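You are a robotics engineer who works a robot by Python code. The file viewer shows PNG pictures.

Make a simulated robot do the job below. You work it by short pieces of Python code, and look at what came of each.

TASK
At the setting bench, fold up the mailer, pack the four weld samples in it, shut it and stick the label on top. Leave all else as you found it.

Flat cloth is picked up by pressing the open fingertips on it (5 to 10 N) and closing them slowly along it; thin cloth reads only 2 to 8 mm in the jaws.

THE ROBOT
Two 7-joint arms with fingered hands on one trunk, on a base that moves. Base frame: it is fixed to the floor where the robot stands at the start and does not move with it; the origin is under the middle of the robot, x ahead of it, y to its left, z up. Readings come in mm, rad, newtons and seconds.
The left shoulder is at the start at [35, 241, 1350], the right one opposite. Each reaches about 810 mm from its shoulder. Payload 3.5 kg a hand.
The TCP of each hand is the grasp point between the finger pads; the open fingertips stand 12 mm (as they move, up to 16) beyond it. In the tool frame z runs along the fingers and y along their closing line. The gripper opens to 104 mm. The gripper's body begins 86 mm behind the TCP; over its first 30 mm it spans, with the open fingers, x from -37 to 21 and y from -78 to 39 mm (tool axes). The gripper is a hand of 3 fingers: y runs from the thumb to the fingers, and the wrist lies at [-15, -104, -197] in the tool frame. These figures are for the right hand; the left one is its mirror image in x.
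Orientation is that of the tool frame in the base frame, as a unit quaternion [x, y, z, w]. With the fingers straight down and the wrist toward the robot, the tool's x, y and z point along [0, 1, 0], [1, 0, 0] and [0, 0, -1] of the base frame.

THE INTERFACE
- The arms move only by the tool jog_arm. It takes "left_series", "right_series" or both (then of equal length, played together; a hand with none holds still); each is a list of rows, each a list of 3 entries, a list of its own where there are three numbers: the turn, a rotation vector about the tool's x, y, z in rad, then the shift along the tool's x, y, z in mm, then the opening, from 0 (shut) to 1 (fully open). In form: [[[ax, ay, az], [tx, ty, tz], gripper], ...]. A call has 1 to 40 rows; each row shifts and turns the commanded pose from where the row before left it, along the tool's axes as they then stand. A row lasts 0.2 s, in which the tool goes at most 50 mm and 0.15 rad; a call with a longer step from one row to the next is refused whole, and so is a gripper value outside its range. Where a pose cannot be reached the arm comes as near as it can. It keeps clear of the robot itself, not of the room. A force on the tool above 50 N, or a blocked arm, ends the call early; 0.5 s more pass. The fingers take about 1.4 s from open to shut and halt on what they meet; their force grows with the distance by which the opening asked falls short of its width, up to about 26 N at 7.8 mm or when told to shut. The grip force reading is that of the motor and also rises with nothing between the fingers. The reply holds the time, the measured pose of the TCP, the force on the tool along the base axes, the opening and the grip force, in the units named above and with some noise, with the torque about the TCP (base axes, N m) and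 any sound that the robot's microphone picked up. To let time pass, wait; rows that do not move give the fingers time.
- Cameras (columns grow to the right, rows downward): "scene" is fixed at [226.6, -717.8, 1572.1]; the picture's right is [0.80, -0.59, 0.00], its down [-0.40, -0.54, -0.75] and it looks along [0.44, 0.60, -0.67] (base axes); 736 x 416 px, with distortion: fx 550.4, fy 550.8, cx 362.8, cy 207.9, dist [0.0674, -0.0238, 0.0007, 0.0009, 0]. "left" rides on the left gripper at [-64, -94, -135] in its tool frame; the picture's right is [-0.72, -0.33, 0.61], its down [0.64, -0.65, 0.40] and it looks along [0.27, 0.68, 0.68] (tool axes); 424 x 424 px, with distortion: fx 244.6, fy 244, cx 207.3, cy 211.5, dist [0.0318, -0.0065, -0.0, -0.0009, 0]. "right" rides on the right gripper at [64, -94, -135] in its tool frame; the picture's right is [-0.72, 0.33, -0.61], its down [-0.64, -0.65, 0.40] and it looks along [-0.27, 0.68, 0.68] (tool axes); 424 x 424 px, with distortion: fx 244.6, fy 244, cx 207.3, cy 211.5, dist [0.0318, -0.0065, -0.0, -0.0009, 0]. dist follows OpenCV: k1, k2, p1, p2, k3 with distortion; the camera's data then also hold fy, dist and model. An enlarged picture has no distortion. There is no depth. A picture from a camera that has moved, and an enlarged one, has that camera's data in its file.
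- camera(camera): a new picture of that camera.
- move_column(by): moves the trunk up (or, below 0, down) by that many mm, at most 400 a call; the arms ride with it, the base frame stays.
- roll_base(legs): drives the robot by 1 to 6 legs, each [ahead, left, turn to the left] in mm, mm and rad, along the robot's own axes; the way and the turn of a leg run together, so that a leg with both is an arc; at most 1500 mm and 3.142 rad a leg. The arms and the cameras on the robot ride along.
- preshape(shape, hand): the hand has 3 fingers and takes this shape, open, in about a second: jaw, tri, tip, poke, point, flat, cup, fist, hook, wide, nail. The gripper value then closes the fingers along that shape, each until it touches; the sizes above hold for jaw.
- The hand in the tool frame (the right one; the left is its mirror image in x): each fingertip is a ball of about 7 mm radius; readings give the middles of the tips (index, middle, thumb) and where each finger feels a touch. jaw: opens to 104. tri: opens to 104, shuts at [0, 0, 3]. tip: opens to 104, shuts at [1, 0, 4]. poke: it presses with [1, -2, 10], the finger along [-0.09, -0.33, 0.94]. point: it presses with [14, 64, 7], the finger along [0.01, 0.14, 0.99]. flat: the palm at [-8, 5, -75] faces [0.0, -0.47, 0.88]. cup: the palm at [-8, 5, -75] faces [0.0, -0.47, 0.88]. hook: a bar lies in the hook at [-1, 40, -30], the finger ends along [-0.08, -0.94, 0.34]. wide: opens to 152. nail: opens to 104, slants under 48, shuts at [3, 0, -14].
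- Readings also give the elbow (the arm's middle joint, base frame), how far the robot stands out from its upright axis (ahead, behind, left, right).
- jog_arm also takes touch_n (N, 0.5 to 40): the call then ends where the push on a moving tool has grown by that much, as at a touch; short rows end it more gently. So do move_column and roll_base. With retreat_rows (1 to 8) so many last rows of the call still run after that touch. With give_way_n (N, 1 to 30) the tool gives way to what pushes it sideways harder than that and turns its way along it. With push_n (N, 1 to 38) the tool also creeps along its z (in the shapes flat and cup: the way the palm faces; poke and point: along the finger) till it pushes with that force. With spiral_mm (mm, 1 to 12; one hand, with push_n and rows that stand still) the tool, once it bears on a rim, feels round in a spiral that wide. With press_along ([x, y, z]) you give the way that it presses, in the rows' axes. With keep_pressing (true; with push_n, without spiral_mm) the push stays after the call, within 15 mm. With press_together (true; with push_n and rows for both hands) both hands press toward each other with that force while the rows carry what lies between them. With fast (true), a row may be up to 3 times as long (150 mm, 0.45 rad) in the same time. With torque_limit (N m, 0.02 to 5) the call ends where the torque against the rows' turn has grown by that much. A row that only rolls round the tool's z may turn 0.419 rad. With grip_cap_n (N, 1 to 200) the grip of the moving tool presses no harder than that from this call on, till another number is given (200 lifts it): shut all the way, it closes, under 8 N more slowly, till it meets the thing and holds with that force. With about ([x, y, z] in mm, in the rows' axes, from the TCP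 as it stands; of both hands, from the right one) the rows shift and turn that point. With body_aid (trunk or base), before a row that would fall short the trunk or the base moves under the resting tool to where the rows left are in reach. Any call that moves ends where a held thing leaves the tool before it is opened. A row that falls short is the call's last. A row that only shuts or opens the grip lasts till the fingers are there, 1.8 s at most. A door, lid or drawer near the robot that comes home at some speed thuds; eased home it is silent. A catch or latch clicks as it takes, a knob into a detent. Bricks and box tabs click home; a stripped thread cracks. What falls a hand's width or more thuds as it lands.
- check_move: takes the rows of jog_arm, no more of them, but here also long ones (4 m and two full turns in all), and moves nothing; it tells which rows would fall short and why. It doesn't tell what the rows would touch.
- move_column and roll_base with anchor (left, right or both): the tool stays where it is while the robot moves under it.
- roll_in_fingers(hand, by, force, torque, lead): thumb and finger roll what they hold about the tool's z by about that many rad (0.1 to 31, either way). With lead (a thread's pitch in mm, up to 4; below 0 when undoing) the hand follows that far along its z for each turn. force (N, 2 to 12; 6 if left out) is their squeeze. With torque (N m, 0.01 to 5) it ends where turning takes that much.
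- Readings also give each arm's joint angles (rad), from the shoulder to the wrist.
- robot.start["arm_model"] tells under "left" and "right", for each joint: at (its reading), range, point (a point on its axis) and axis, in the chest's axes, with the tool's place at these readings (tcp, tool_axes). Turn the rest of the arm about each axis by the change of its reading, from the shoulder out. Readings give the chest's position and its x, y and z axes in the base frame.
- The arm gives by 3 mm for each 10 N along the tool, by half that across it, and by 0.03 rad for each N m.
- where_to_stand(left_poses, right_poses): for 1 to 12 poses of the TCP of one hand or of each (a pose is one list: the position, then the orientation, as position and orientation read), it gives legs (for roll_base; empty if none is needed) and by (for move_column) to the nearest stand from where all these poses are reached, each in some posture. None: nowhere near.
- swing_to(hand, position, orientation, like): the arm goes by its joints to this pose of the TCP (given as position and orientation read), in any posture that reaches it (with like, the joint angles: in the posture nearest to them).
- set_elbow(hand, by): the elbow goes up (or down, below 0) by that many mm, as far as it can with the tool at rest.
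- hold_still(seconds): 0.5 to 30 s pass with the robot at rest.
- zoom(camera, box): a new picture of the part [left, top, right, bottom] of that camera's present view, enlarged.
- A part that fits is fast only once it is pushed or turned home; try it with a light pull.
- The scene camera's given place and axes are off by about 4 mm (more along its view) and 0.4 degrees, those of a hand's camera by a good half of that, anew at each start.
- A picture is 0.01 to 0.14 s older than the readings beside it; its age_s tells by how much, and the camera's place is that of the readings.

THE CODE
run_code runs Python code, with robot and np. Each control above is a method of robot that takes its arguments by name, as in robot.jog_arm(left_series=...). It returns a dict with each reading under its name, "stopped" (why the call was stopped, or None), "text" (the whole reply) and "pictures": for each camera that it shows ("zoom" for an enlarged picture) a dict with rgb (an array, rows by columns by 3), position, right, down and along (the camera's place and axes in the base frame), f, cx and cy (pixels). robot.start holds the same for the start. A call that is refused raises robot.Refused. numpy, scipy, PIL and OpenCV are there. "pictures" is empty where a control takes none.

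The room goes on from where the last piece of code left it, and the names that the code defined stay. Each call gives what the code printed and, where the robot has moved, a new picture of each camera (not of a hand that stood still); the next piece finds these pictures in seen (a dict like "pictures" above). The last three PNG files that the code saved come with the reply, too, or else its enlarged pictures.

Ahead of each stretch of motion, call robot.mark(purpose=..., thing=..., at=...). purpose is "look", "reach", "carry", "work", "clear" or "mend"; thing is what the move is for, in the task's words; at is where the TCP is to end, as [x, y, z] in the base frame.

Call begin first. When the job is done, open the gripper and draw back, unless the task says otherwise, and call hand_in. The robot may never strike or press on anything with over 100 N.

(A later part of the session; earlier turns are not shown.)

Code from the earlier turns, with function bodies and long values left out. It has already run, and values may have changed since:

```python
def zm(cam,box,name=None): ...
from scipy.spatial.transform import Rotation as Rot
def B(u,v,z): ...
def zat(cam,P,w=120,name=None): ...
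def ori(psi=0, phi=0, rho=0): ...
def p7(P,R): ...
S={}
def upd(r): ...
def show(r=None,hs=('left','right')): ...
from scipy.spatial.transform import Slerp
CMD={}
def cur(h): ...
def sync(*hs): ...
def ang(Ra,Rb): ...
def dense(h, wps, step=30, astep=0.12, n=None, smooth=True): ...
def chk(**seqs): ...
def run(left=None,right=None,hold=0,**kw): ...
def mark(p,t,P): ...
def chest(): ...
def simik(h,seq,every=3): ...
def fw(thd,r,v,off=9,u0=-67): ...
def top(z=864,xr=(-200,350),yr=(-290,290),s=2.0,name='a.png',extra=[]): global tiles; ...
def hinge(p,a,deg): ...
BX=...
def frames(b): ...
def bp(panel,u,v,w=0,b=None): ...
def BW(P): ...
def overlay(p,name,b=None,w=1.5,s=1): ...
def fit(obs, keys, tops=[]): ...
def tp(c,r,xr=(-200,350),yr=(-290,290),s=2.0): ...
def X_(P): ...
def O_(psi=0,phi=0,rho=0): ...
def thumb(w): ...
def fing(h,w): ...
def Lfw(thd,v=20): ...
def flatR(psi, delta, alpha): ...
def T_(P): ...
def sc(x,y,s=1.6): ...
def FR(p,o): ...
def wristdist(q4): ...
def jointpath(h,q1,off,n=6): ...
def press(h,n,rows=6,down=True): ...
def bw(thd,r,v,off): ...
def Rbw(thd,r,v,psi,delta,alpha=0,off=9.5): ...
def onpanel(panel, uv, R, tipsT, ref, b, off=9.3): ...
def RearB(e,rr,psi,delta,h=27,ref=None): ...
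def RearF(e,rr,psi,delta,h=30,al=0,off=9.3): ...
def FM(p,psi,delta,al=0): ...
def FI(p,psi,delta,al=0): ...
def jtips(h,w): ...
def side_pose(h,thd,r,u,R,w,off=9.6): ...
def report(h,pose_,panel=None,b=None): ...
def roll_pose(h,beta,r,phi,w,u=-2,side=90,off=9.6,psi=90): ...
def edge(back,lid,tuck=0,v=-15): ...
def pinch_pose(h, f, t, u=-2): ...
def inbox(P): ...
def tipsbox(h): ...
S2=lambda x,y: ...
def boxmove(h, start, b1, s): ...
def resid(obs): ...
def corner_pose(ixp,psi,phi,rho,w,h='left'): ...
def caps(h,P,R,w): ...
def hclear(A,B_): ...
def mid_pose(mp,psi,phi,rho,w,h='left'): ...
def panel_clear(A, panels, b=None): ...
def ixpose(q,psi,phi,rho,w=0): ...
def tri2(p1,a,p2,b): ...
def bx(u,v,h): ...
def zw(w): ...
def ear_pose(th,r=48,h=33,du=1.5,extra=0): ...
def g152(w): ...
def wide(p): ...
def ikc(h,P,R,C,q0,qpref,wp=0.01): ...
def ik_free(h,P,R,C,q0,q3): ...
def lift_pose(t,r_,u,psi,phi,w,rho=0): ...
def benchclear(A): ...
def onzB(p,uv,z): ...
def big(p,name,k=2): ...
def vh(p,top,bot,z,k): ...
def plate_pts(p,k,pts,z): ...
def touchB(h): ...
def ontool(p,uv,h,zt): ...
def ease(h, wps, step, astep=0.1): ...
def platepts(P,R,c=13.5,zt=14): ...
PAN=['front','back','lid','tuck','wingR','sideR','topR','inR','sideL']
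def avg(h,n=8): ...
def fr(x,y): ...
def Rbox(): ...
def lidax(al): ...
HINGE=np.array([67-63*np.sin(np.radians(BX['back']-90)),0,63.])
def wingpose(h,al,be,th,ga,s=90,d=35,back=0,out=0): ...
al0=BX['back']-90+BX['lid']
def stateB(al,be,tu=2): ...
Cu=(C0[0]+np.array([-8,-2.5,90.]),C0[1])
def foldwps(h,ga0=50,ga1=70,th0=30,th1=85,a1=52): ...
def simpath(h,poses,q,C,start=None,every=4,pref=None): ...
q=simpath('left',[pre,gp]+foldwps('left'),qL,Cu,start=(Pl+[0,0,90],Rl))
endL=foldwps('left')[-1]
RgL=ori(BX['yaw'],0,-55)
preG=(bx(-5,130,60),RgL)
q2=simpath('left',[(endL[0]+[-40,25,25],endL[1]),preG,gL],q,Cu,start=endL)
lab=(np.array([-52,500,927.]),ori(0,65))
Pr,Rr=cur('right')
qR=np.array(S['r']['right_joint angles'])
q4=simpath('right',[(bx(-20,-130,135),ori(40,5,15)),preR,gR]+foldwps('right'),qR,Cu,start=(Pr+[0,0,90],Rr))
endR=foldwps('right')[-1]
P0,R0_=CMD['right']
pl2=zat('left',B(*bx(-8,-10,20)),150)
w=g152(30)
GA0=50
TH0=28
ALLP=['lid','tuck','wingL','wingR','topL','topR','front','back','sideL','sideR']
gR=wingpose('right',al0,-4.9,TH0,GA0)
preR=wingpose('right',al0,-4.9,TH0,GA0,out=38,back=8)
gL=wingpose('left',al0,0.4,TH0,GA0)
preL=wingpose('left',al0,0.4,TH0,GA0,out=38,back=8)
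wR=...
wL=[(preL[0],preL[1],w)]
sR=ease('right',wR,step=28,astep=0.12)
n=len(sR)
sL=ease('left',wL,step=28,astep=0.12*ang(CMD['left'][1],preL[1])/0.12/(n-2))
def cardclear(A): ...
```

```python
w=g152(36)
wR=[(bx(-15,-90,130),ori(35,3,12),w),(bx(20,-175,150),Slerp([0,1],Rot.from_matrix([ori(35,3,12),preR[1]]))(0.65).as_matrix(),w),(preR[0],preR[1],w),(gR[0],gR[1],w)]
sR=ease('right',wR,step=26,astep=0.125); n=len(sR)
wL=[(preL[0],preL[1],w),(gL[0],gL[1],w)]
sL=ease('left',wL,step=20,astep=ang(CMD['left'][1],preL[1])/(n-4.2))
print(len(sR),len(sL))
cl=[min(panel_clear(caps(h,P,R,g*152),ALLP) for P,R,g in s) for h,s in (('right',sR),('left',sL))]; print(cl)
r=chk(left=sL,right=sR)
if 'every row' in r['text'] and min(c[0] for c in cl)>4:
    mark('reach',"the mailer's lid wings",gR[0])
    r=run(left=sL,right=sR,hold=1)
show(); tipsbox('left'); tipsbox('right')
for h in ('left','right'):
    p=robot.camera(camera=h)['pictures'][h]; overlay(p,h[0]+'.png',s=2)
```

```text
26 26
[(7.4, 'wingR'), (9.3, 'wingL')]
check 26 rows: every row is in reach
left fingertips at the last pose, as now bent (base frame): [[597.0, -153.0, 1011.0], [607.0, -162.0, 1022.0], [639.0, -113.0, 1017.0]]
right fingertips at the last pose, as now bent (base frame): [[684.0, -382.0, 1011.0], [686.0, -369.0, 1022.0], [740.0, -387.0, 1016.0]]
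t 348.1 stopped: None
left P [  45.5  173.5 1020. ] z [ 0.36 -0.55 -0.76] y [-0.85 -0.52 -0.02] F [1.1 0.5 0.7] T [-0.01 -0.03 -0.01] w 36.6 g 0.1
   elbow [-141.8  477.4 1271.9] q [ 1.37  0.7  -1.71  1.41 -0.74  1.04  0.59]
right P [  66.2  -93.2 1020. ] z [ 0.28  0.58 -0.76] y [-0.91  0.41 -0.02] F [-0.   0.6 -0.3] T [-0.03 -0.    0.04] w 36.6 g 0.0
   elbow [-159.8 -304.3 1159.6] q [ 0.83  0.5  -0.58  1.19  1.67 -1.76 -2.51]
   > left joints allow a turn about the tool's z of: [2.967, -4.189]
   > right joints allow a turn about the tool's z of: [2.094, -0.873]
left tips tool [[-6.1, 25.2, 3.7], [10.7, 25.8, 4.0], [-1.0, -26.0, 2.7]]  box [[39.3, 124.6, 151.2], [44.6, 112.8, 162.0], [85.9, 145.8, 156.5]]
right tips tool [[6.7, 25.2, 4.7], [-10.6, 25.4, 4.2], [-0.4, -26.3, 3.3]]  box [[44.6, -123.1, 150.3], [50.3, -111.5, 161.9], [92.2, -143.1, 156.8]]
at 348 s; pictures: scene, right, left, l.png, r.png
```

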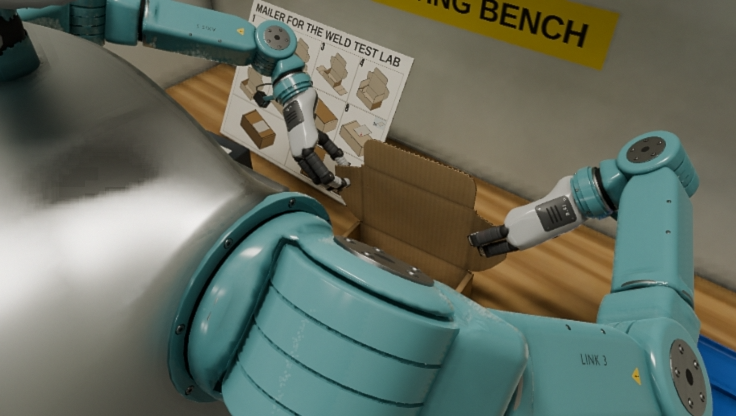

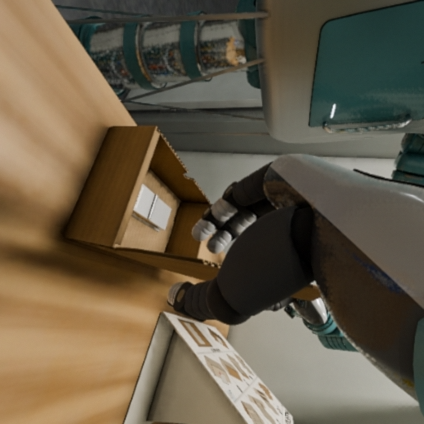

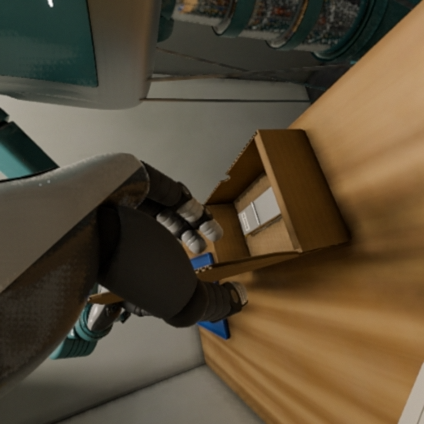

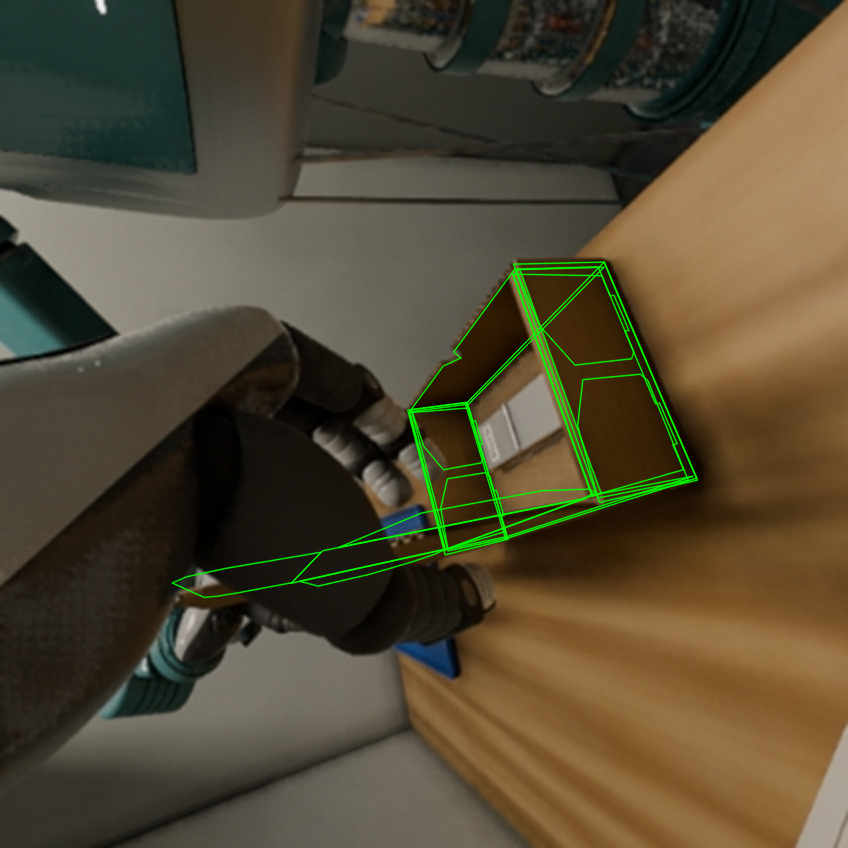

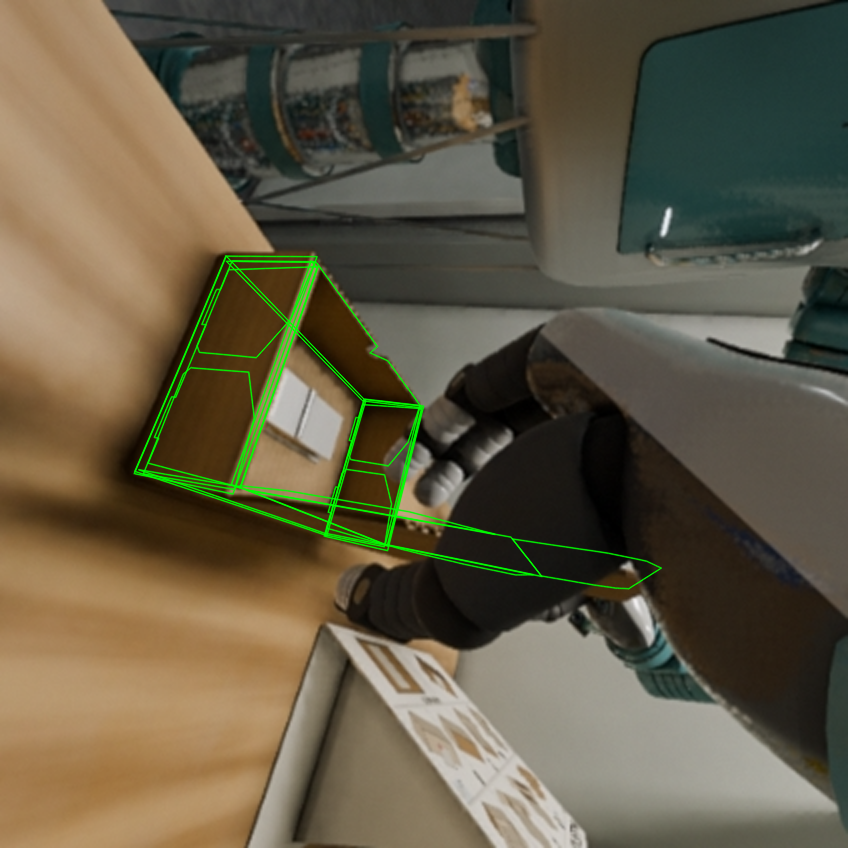

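```python
sync()
mark('work',"the mailer's lid wings",wingpose('right',8,97,85,GA0)[0])
gR2=wingpose('right',al0,2,TH0,GA0); gL2=wingpose('left',al0,2,TH0,GA0)
sR=dense('right',[(gR2[0],gR2[1],g152(10))],n=3); sL=dense('left',[(gL2[0],gL2[1],g152(10))],n=3)
sR+=[(gR2[0],gR2[1],0.0)]; sL+=[(gL2[0],gL2[1],0.0)]
r=run(left=sL,right=sR,grip_cap_n=6)
show(); tipsbox('left'); tipsbox('right')
for h in ('left','right'):
    p=robot.camera(camera=h)['pictures'][h]; overlay(p,h[0]+'.png',s=2)
ps=zm('scene',[290,120,540,300],'s.png')
```

```text
t 350.1 stopped: None
left P [  43.1  173.4 1016.8] z [ 0.35 -0.54 -0.76] y [-0.85 -0.52 -0.02] F [-0.2  0.3  0.3] T [-0.01  0.   -0.06] w 8.8 g 5.3
   elbow [-143.6  480.6 1273.6] q [ 1.37  0.7  -1.72  1.41 -0.74  1.03  0.59]
right P [  58.2  -97.8 1014.5] z [ 0.29  0.59 -0.75] y [-0.91  0.42 -0.02] F [-0.8 -0.9  0.5] T [-0.03 -0.02  0.03] w 5.7 g 5.8
   elbow [-171.8 -308.2 1157.5] q [ 0.8   0.52 -0.57  1.23  1.67 -1.75 -2.51]
   > left_touch: [-, [13.7, 4.8, 5.0], [-2.5, -3.8, 1.0]]
   > right_touch: [-, [-13.8, 5.0, 7.6], [1.7, -6.3, 1.6]]
   > left joints allow a turn about the tool's z of: [2.967, -4.189]
   > right joints allow a turn about the tool's z of: [2.094, -0.873]
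left tips tool [[-6.6, 7.1, 3.0], [10.6, 10.6, 4.3], [0.0, -10.2, 2.1]]  box [[52.4, 133.9, 148.7], [55.6, 119.9, 158.8], [69.6, 138.1, 154.0]]
   touch box [None, [62.0, 120.1, 160.4], [62.8, 137.4, 153.1]]
right tips tool [[6.6, 3.7, 3.0], [-10.8, 9.9, 4.2], [0.1, -13.3, 2.5]]  box [[54.9, -138.1, 146.4], [55.8, -122.8, 156.8], [72.0, -142.0, 151.4]]
   touch box [None, [62.2, -121.2, 156.3], [65.0, -140.3, 150.9]]
at 350 s; pictures: scene, right, left, l.png, r.png, s.png
```

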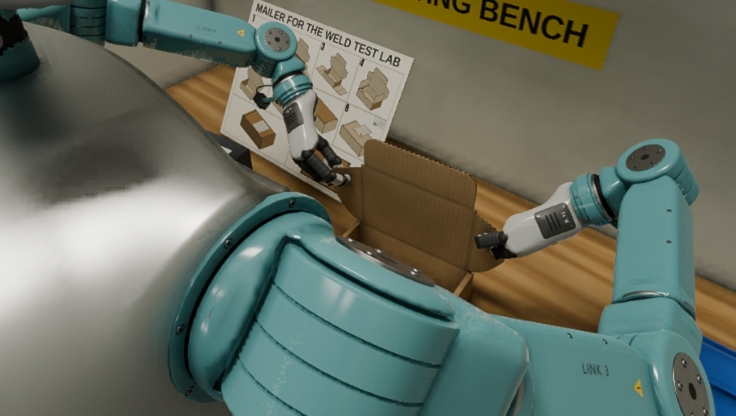

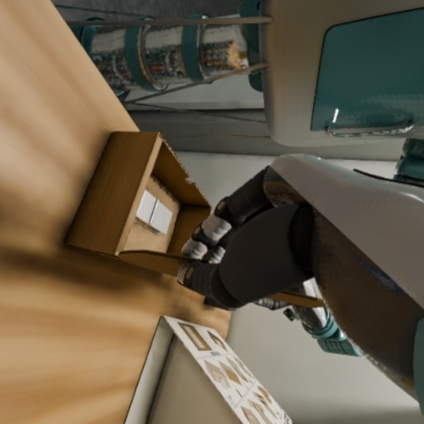

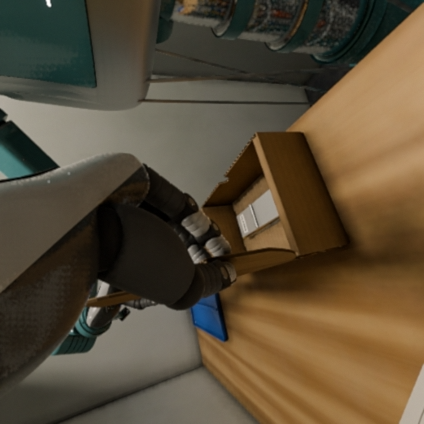

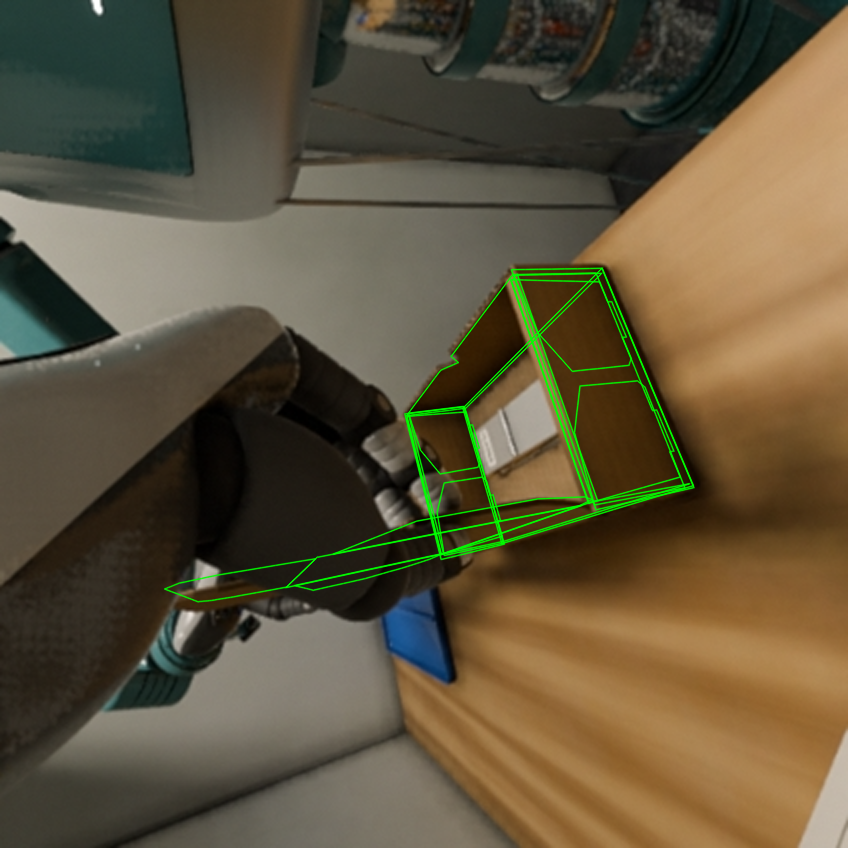

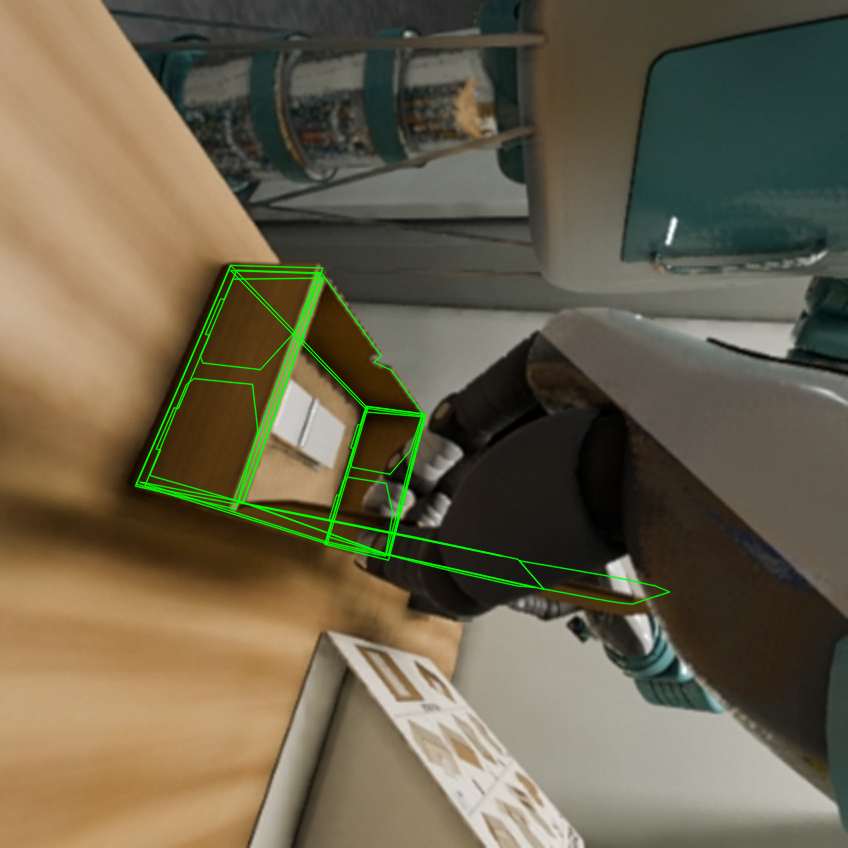

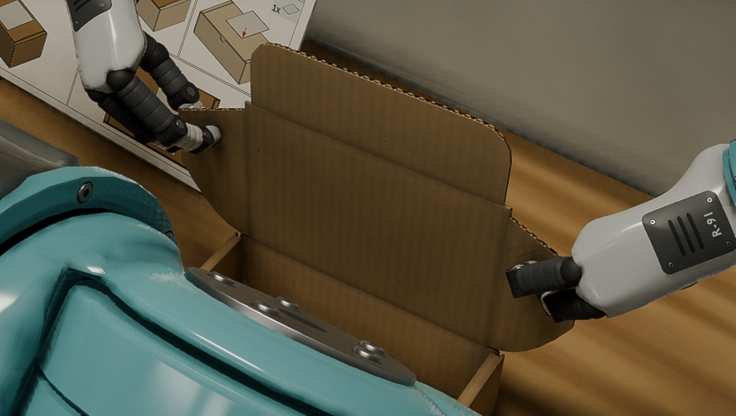

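```python
sync()
D={'left':(35,38),'right':(37.5,40.5)}; SS={'left':89.5,'right':87}
def foldpose(h,t):
    return wingpose(h,al0+(7-al0)*t,2+95*t,TH0+(85-TH0)*t,GA0,s=SS[h],d=D[h][0]+(D[h][1]-D[h][0])*t)
n=14; wt=np.ones(n); wt[[0,-1]]=0.4; wt[[1,-2]]=0.8; ts=np.cumsum(wt)/wt.sum()
sq={h:[(*foldpose(h,t),0.0) for t in ts] for h in ('left','right')}
for h in sq: print(h,sq[h][0][0]-CMD[h][0])
r=chk(**sq)
if 'every row' in r['text']:
    r=run(**sq)
show(); tipsbox('left'); tipsbox('right')
b=stateB(7,97)
for h in ('left','right'):
    p=robot.camera(camera=h)['pictures'][h]; overlay(p,h[0]+'.png',b=b,s=2)
ps=zm('scene',[290,120,540,300]); overlay(ps,'s.png',b=b,s=1.3)
```

```text
left [-1.  -0.1 -0.4]
right [-0.7  0.2 -0.6]
check 14 rows: every row is in reach
left fingertips at the last pose, as now bent (base frame): [[587.0, -194.0, 1004.0], [600.0, -195.0, 1015.0], [586.0, -178.0, 1009.0]]
right fingertips at the last pose, as now bent (base frame): [[644.0, -360.0, 1002.0], [654.0, -348.0, 1014.0], [654.0, -371.0, 1007.0]]
t 353.8 stopped: None
left P [  -2.2  131.5 1009.2] z [ 0.73 -0.02 -0.69] y [-0.03 -1.   -0.01] F [-1.7  2.3  1.5] T [-0.03 -0.03 -0.02] w 3.5 g 5.9
   elbow [-110.2  436.3 1352.5] q [ 1.76  0.49 -2.48  2.2  -0.32 -0.78  1.01]
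right P [   8.2  -54.5 1009.2] z [ 0.73  0.09 -0.68] y [-0.14  0.99 -0.01] F [ 0.9 -3.   0. ] T [-0.02  0.01 -0.04] w 3.8 g 6.2
   elbow [-331.  -331.2 1080.5] q [ 0.1   0.58 -0.39  2.18  0.86 -0.98 -1.36]
   > left_touch: [[-6.1, -0.1, 3.0], -, [0.0, -2.9, 2.9]]
   > right_touch: [[6.5, -1.5, 2.0], -, [-1.8, -6.6, 2.4]]
   > left joints allow a turn about the tool's z of: [0.873, -3.142]
   > right joints allow a turn about the tool's z of: [1.047, -3.665]
left tips tool [[-5.1, 5.5, 3.3], [11.4, 5.2, 3.2], [-1.2, -9.7, 1.4]]  box [[10.8, 90.0, 141.8], [22.0, 89.2, 153.9], [13.4, 105.0, 146.1]]
   touch box [[10.4, 95.6, 141.3], None, [14.7, 98.0, 145.8]]
right tips tool [[6.6, 3.7, 3.0], [-11.2, 4.6, 2.6], [-0.1, -11.9, 3.5]]  box [[9.5, -87.6, 140.9], [21.2, -85.5, 154.2], [15.7, -102.6, 145.7]]
   touch box [[9.3, -92.8, 141.7], None, [15.6, -97.3, 147.6]]
at 354 s; pictures: scene, right, left, l.png, r.png, s.png
```

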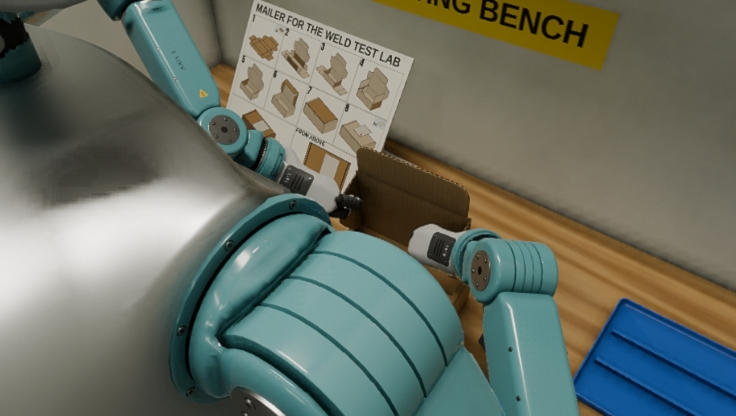

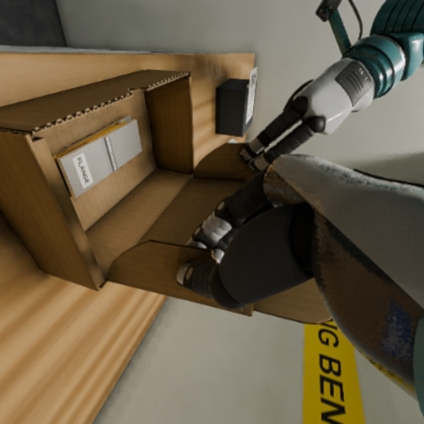

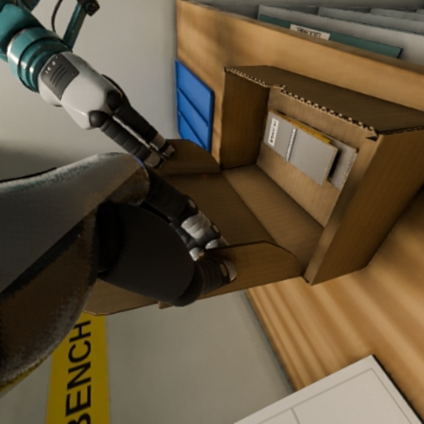

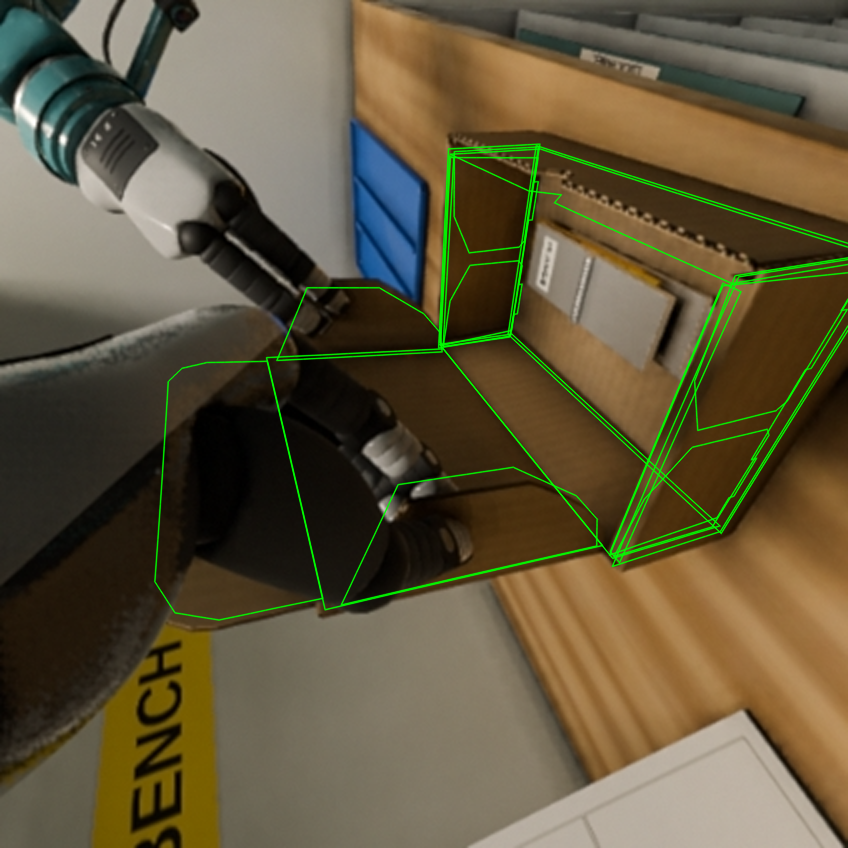

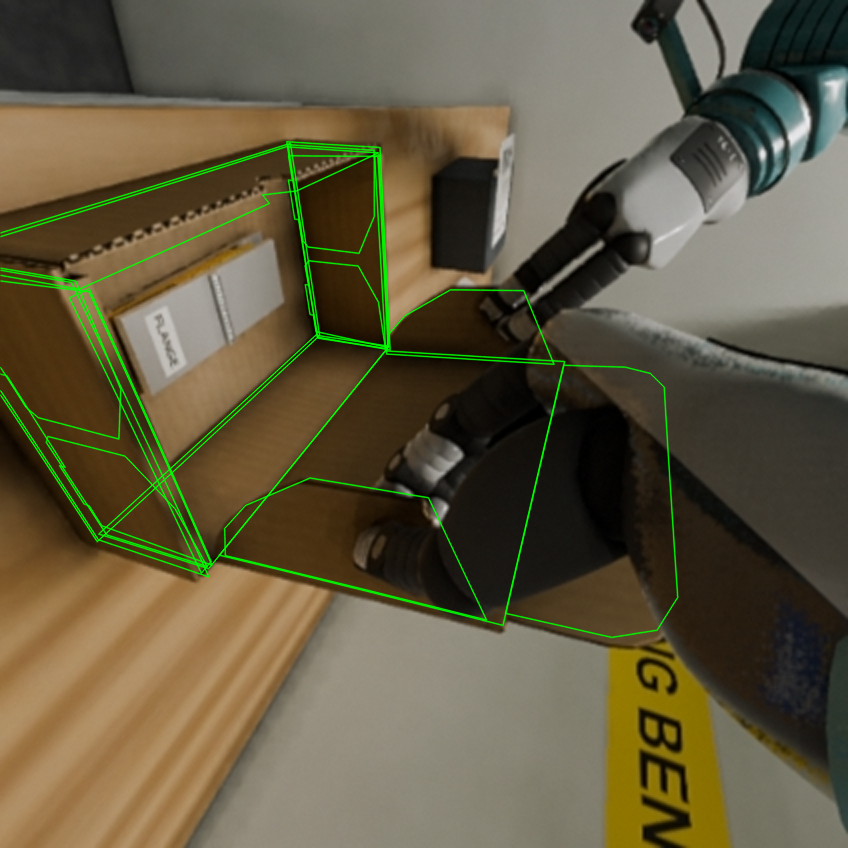

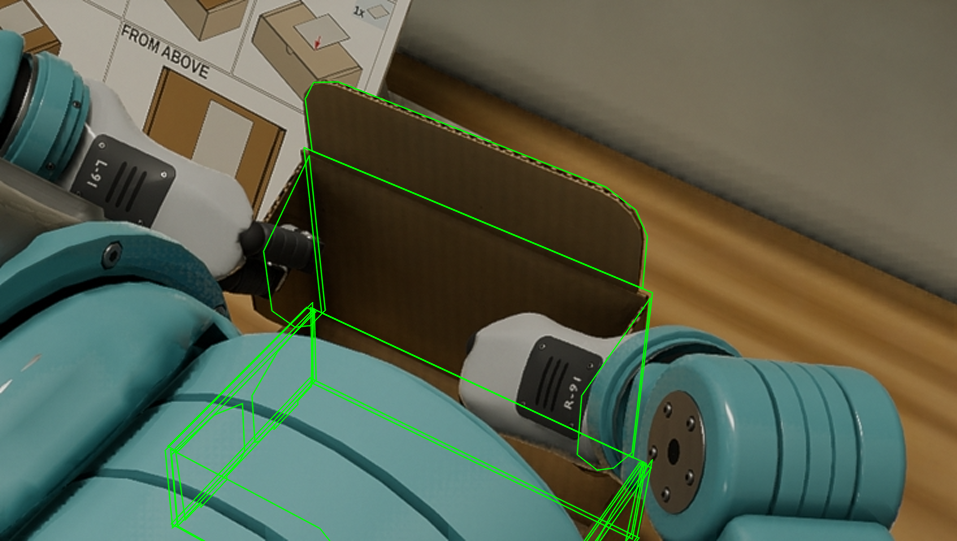

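```python
pL=zm('left',[200,40,424,300]); big(pL,'l.png',2)
pR=zm('right',[0,50,260,310]); big(pR,'r.png',2)
```

```text
at 354 s; pictures: l.png, r.png
```

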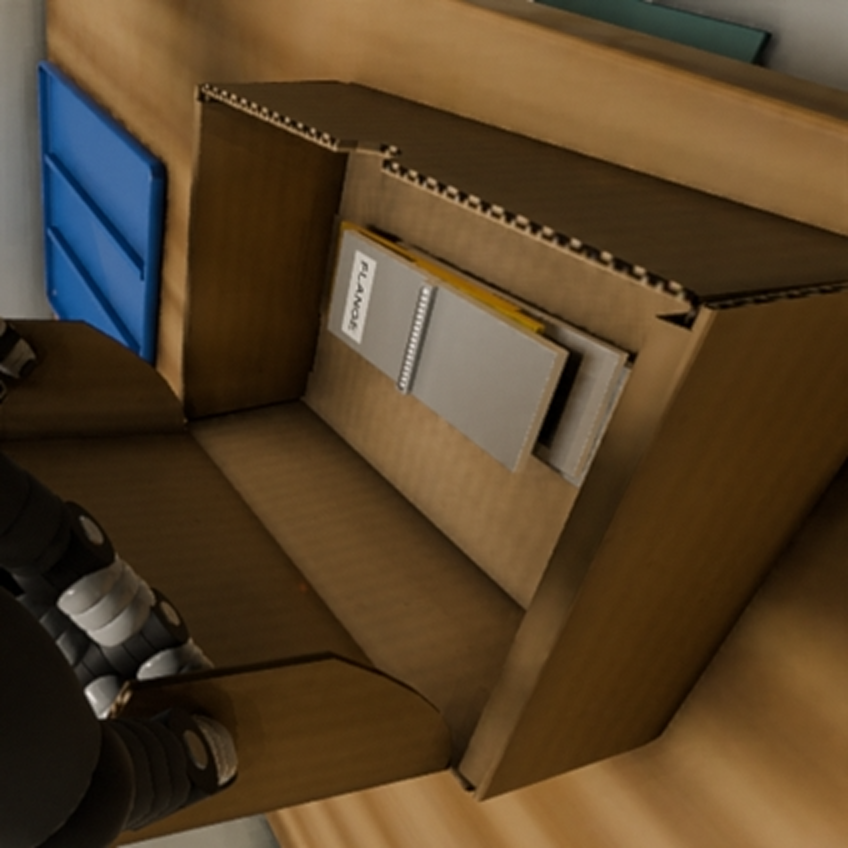

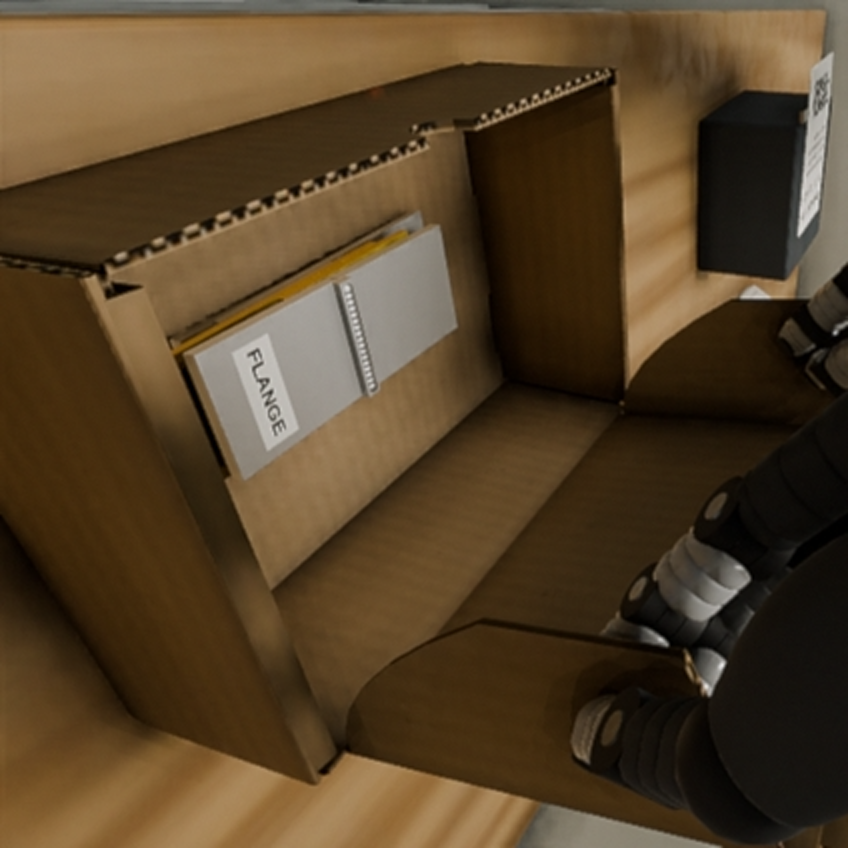

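```python
pairs={'FL top outer':((707,309),(613,72)),'FR top outer':((198,92),(91,279)),'notch':((385,166),(430,136)),'flange FLc':((562,349),(438,223)),'wingL 58':((334,656),(728,299)),'wingR 58':((84,321),(483,622))}
for k,(a,b) in pairs.items():
    X,e=tri2(pL,sc(*a,2),pR,sc(*b,2)); print(k,np.round(inbox(X),1),round(e,1))
for nm,p,pts,z in (('L',pL,[(707,309),(480,799),(198,92)],925.9),('Lb',pL,[(661,738),(349,81)],860),('R',pR,[(91,279),(315,785),(613,72)],925.9),('Rb',pR,[(132,717),(478,63)],860)):
    print(nm,[np.round(inbox(onzB(p,sc(*uv,2),z)),1).tolist() for uv in pts])
```

```text
FL top outer [-69.4 110.5  60.6] 3.0
FR top outer [ -72.4 -108.8   62.2] 1.3
notch [-69.7   2.2  53.5] 1.4
flange FLc [-30.2  47.1  18. ] 3.1
wingL 58 [  7.2  98.4 111.2] 0.3
wingR 58 [  3.2 -94.5 113. ] 1.4
L [[-72.4, 113.5, 64.5], [62.7, 112.7, 64.5], [-73.8, -103.0, 64.5]]
Lb [[64.8, 111.7, -1.4], [-74.6, -108.4, -1.4]]
R [[-72.5, -110.1, 64.5], [61.6, -113.7, 64.5], [-69.4, 102.8, 64.5]]
Rb [[63.6, -111.9, -1.4], [-66.9, 120.3, -1.4]]
at 354 s; pictures: none, as the robot has not moved
```

```python
BX['u']+=-3.3; BX['v']+=0.5
def rotbox(a):  # rotation that closes the lid by a degrees, in box axes
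    return Rot.from_euler('y',-np.radians(a)).as_matrix()
start={h:cur(h) for h in ('left','right')}; off={h:CMD[h][0]-cur(h)[0] for h in start}; print(off)
def tiltpose(h,t,da=44,dh=24,inw=None):
    P,R=CMD0[h]; X=inbox(P+R@np.array([0,0,3.])); sg=1 if h=='left' else -1
    X=HINGE+rotbox(da*t)@(X-HINGE); X[1]-=sg*{'left':4.5,'right':3.2}[h]*min(1,t/0.15)
    Rn=Rbox()@rotbox(dh*t)@Rbox().T@R
    return bx(*X)-Rn@np.array([0,0,3.]),Rn
CMD0=dict(CMD)
ts=np.array([0.04,0.1,0.17,0.26,0.36,0.47,0.58,0.69,0.79,0.88,0.95,1.0])
sq={h:[(*tiltpose(h,t),0.0) for t in ts] for h in ('left','right')}
for h in sq:
    print(h,inbox(sq[h][-1][0]),panel_clear(caps(h,*sq[h][-1][:2],3),['lid','tuck','topL','topR','front'],stateB(52,97)),panel_clear(caps(h,*sq[h][-1][:2],3),['topL','topR','front'],stateB(52,97)))
r=chk(**sq)
if 'every row' in r['text']:
    mark('work',"the mailer's lid",sq['right'][-1][0])
    r=run(**sq)
show(); tipsbox('left'); tipsbox('right')
b=stateB(52,95)
for h in ('left','right'):
    p=robot.camera(camera=h)['pictures'][h]; overlay(p,h[0]+'.png',b=b,s=2)
```

```text
{'left': array([ 2.3, -2.1,  1.8]), 'right': array([ 0.5, -1.8, -1. ])}
left [-28.8  87.9  93.3] (14.4, 'lid') (20.4, 'front')
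right [-28.4 -90.2  89.8] (16.9, 'lid') (17.1, 'front')
check 12 rows: every row is in reach
left fingertips at the last pose, as now bent (base frame): [[547.0, -213.0, 948.0], [553.0, -213.0, 963.0], [544.0, -199.0, 953.0]]
right fingertips at the last pose, as now bent (base frame): [[604.0, -370.0, 945.0], [607.0, -366.0, 961.0], [612.0, -383.0, 951.0]]
t 356.6 stopped: None
left P [-46.3 123.7 954. ] z [ 0.94  0.   -0.33] y [-0.01 -1.   -0.05] F [-0.3  2.6  0.7] T [ 0.01 -0.01  0.05] w 2.9 g 5.8
   elbow [-168.7  458.6 1189.5] q [ 1.08  0.58 -2.24  2.07 -0.85 -1.12  0.57]
right P [-36.4 -54.1 954.4] z [ 0.94  0.1  -0.32] y [-0.13  0.99 -0.04] F [-2.6 -2.3  2.3] T [ 0.   -0.02 -0.05] w 2.9 g 6.0
   elbow [-415.  -351.4 1094. ] q [-0.24  0.66 -0.53  2.08  0.71 -0.19 -1.75]
   > left_touch: [[-6.0, 1.0, 2.4], -, [1.7, -3.6, 3.2]]
   > right_touch: [[6.6, -0.3, 1.5], -, [-2.2, -6.3, 4.6]]
   > left joints allow a turn about the tool's z of: [2.967, -3.142]
   > right joints allow a turn about the tool's z of: [3.316, -2.967]
left tips tool [[-5.1, 5.5, 3.3], [11.4, 5.2, 3.2], [0.5, -8.8, 3.6]]  box [[-27.8, 84.1, 86.4], [-22.5, 83.3, 102.0], [-24.7, 97.9, 92.3]]
   touch box [[-28.7, 88.7, 86.1], None, [-25.0, 92.7, 93.3]]
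right tips tool [[6.6, 3.7, 3.0], [-11.2, 4.6, 2.6], [-0.1, -11.9, 3.5]]  box [[-28.8, -85.3, 85.6], [-23.5, -83.3, 102.6], [-25.1, -100.4, 92.5]]
   touch box [[-29.9, -89.3, 86.3], None, [-23.8, -94.6, 93.9]]
at 357 s; pictures: scene, right, left, l.png, r.png
```

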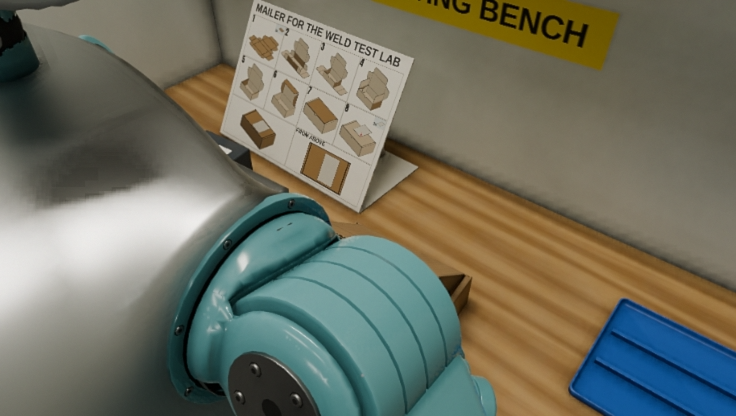

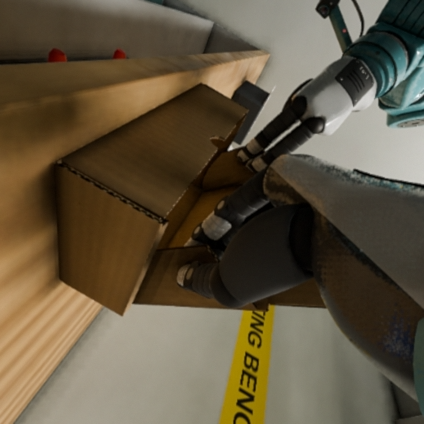

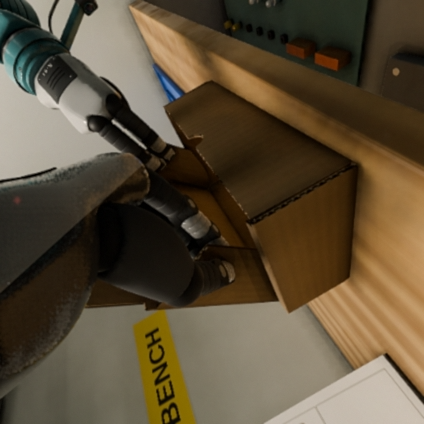

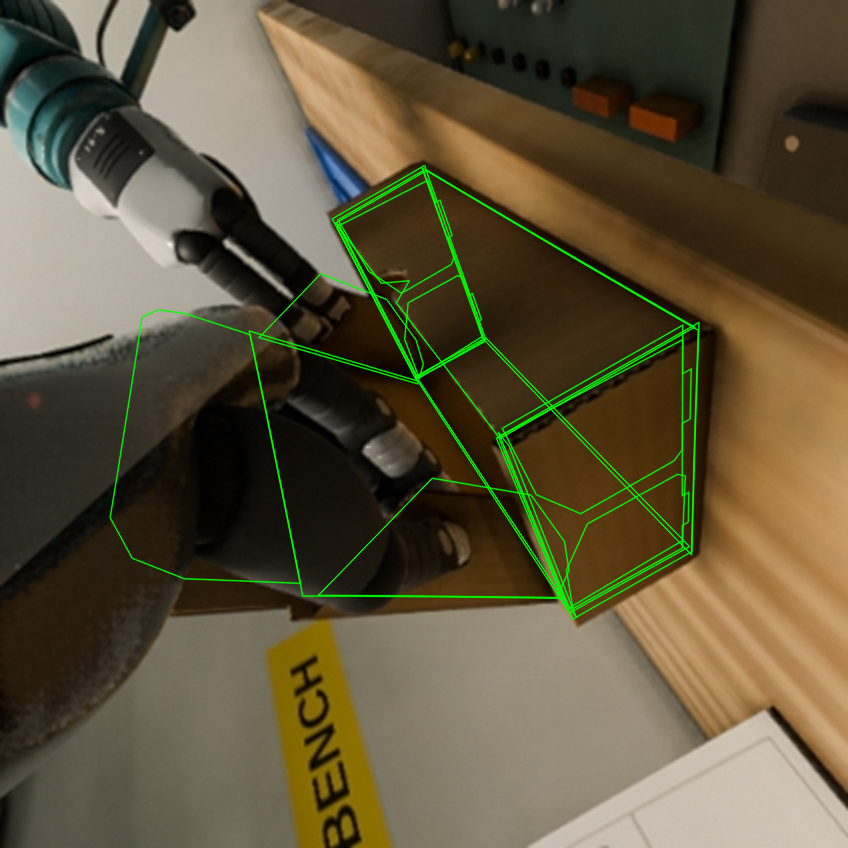

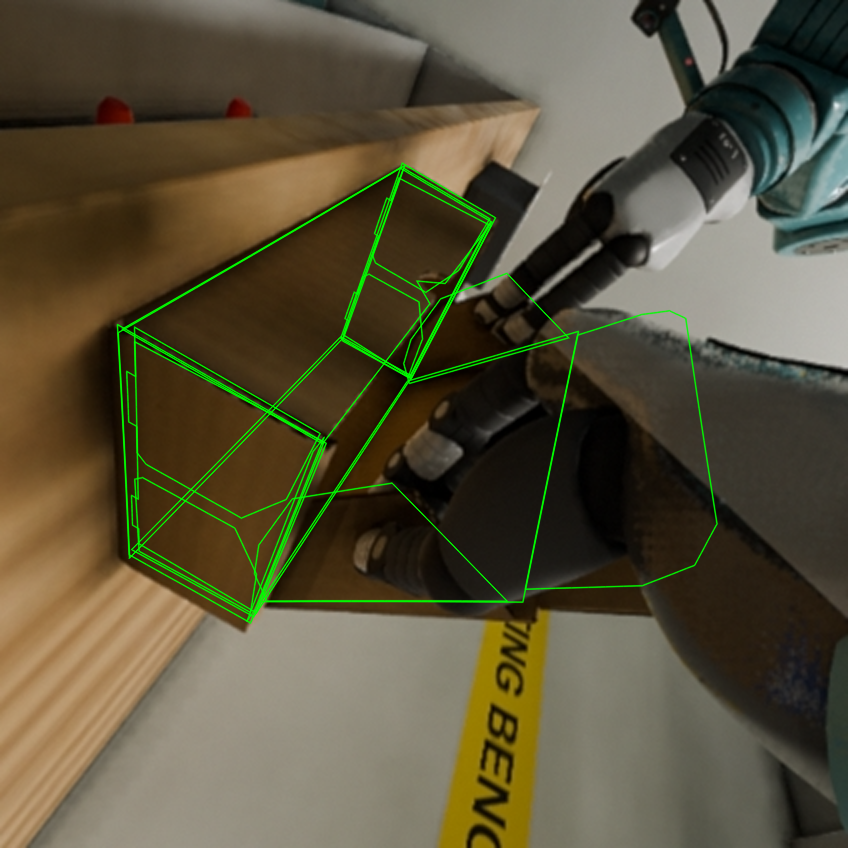

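```python
pL=zm('left',[110,60,390,340]); big(pL,'l.png',2)
pR=zm('right',[40,60,320,340]); big(pR,'r.png',2)
```

```text
at 357 s; pictures: l.png, r.png
```

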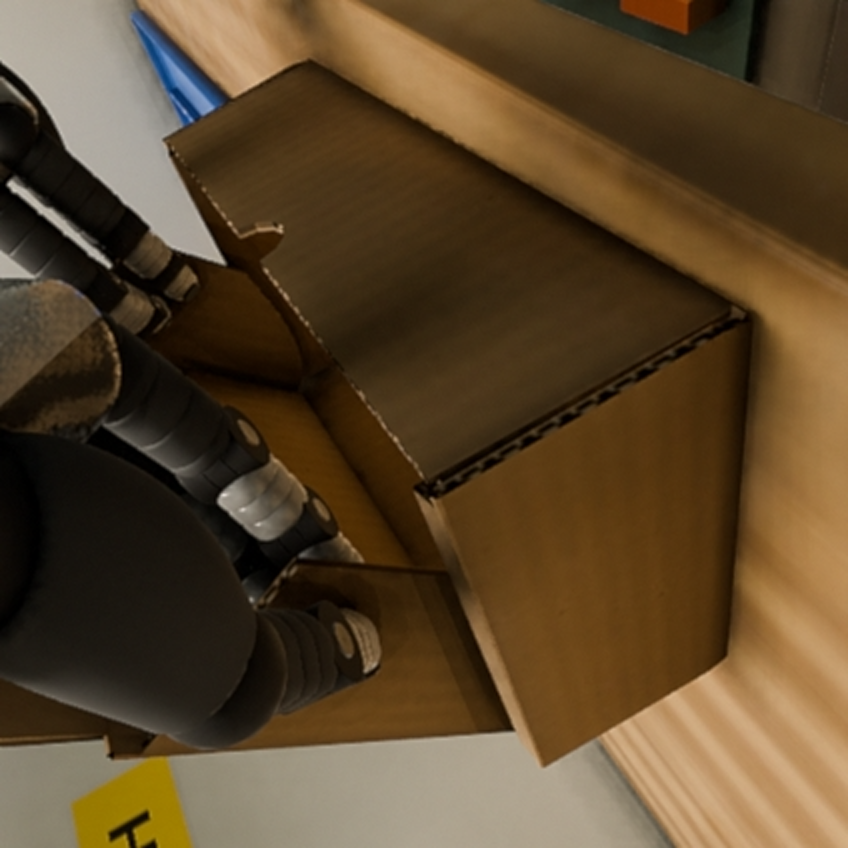

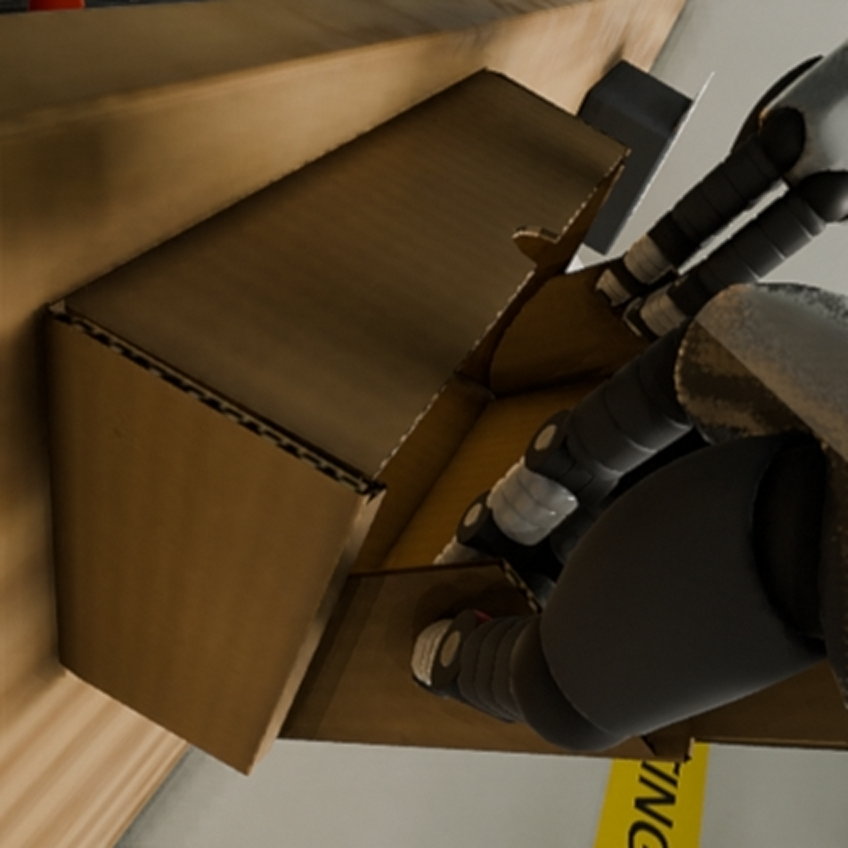

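```python
BX.update(lid=48,wingL=95,wingR=95,back=90.5,tuck=0)
obs=[(pL,sc(437,497,2),'floor',(-68,109.5,63.5)),(pL,sc(543,767,2),'floor',(68,109.5,63.5)),(pL,sc(751,316,2),'floor',(-68,109.5,-1.4)),(pL,sc(727,657,2),'floor',(68,109.5,-1.4)),(pL,sc(307,59,2),'floor',(-68,-107,-1.4)),(pL,sc(163,139,2),'floor',(-68,-107,63)),
(pR,sc(367,497,2),'floor',(-68,-109.5,63.5)),(pR,sc(248,774,2),'floor',(68,-109.5,63.5)),(pR,sc(46,306,2),'floor',(-68,-109.5,-1.4)),(pR,sc(61,663,2),'floor',(68,-109.5,-1.4)),(pR,sc(486,68,2),'floor',(-68,107,-1.4)),(pR,sc(630,151,2),'floor',(-68,107,63)),
(pL,sc(109,757,2),'lid',(259.5,97.5,-1.5)),(pR,sc(691,760,2),'lid',(259.5,-97.5,-1.5)),(pL,sc(297,563,2),'wingL',(234,151,0)),(pR,sc(501,563,2),'wingR',(234,-151,0))]
fit(obs,['u','v','yaw','lid','wingL','wingR','pitch']); resid(obs); print(BX)
```

```text
{'u': -13.0, 'v': 36.0, 'yaw': 2.4, 'lid': 48.0, 'wingL': 99.3, 'wingR': 98.2, 'pitch': -0.5} rms 0.77 max 2.06
floor (-68, 109.5, 63.5) [-3.2  1.5]
floor (68, 109.5, 63.5) [-1.8 -2.5]
floor (-68, 109.5, -1.4) [-2.4  0.3]
floor (68, 109.5, -1.4) [-1.3 -1.1]
floor (-68, -107, -1.4) [1.8 0.2]
floor (-68, -107, 63) [2.1 2.2]
floor (-68, -109.5, 63.5) [ 0.1 -3.4]
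floor (68, -109.5, 63.5) [-0.  -1.8]
floor (-68, -109.5, -1.4) [-2.1 -2.9]
floor (68, -109.5, -1.4) [-2.1 -1.5]
floor (-68, 107, -1.4) [-1.4 -2.3]
floor (-68, 107, 63) [-1.9 -1.5]
lid (259.5, 97.5, -1.5) [3.4 0.6]
lid (259.5, -97.5, -1.5) [-2.8 -0.1]
wingL (234, 151, 0) [-0.8  0.6]
wingR (234, -151, 0) [0.1 0.1]
{'u': -13.02455297786949, 'v': 36.04152910841775, 'z': 861.4, 'yaw': 2.4036744523726132, 'pitch': -0.46750739654402557, 'roll': 0, 'front': 90.08318559313467, 'back': 90.5, 'lid': 47.989062901934766, 'tuck': 0, 'wingL': 99.27120905583641, 'wingR': 98.21682063380544, 'earFL': 90, 'earFR': 90, 'earBL': 90, 'earBR': 90, 'sideL': 90, 'sideR': 90, 'topL': 90, 'topR': 90, 'inL': 90, 'inR': 90}
at 357 s; pictures: none, as the robot has not moved
```

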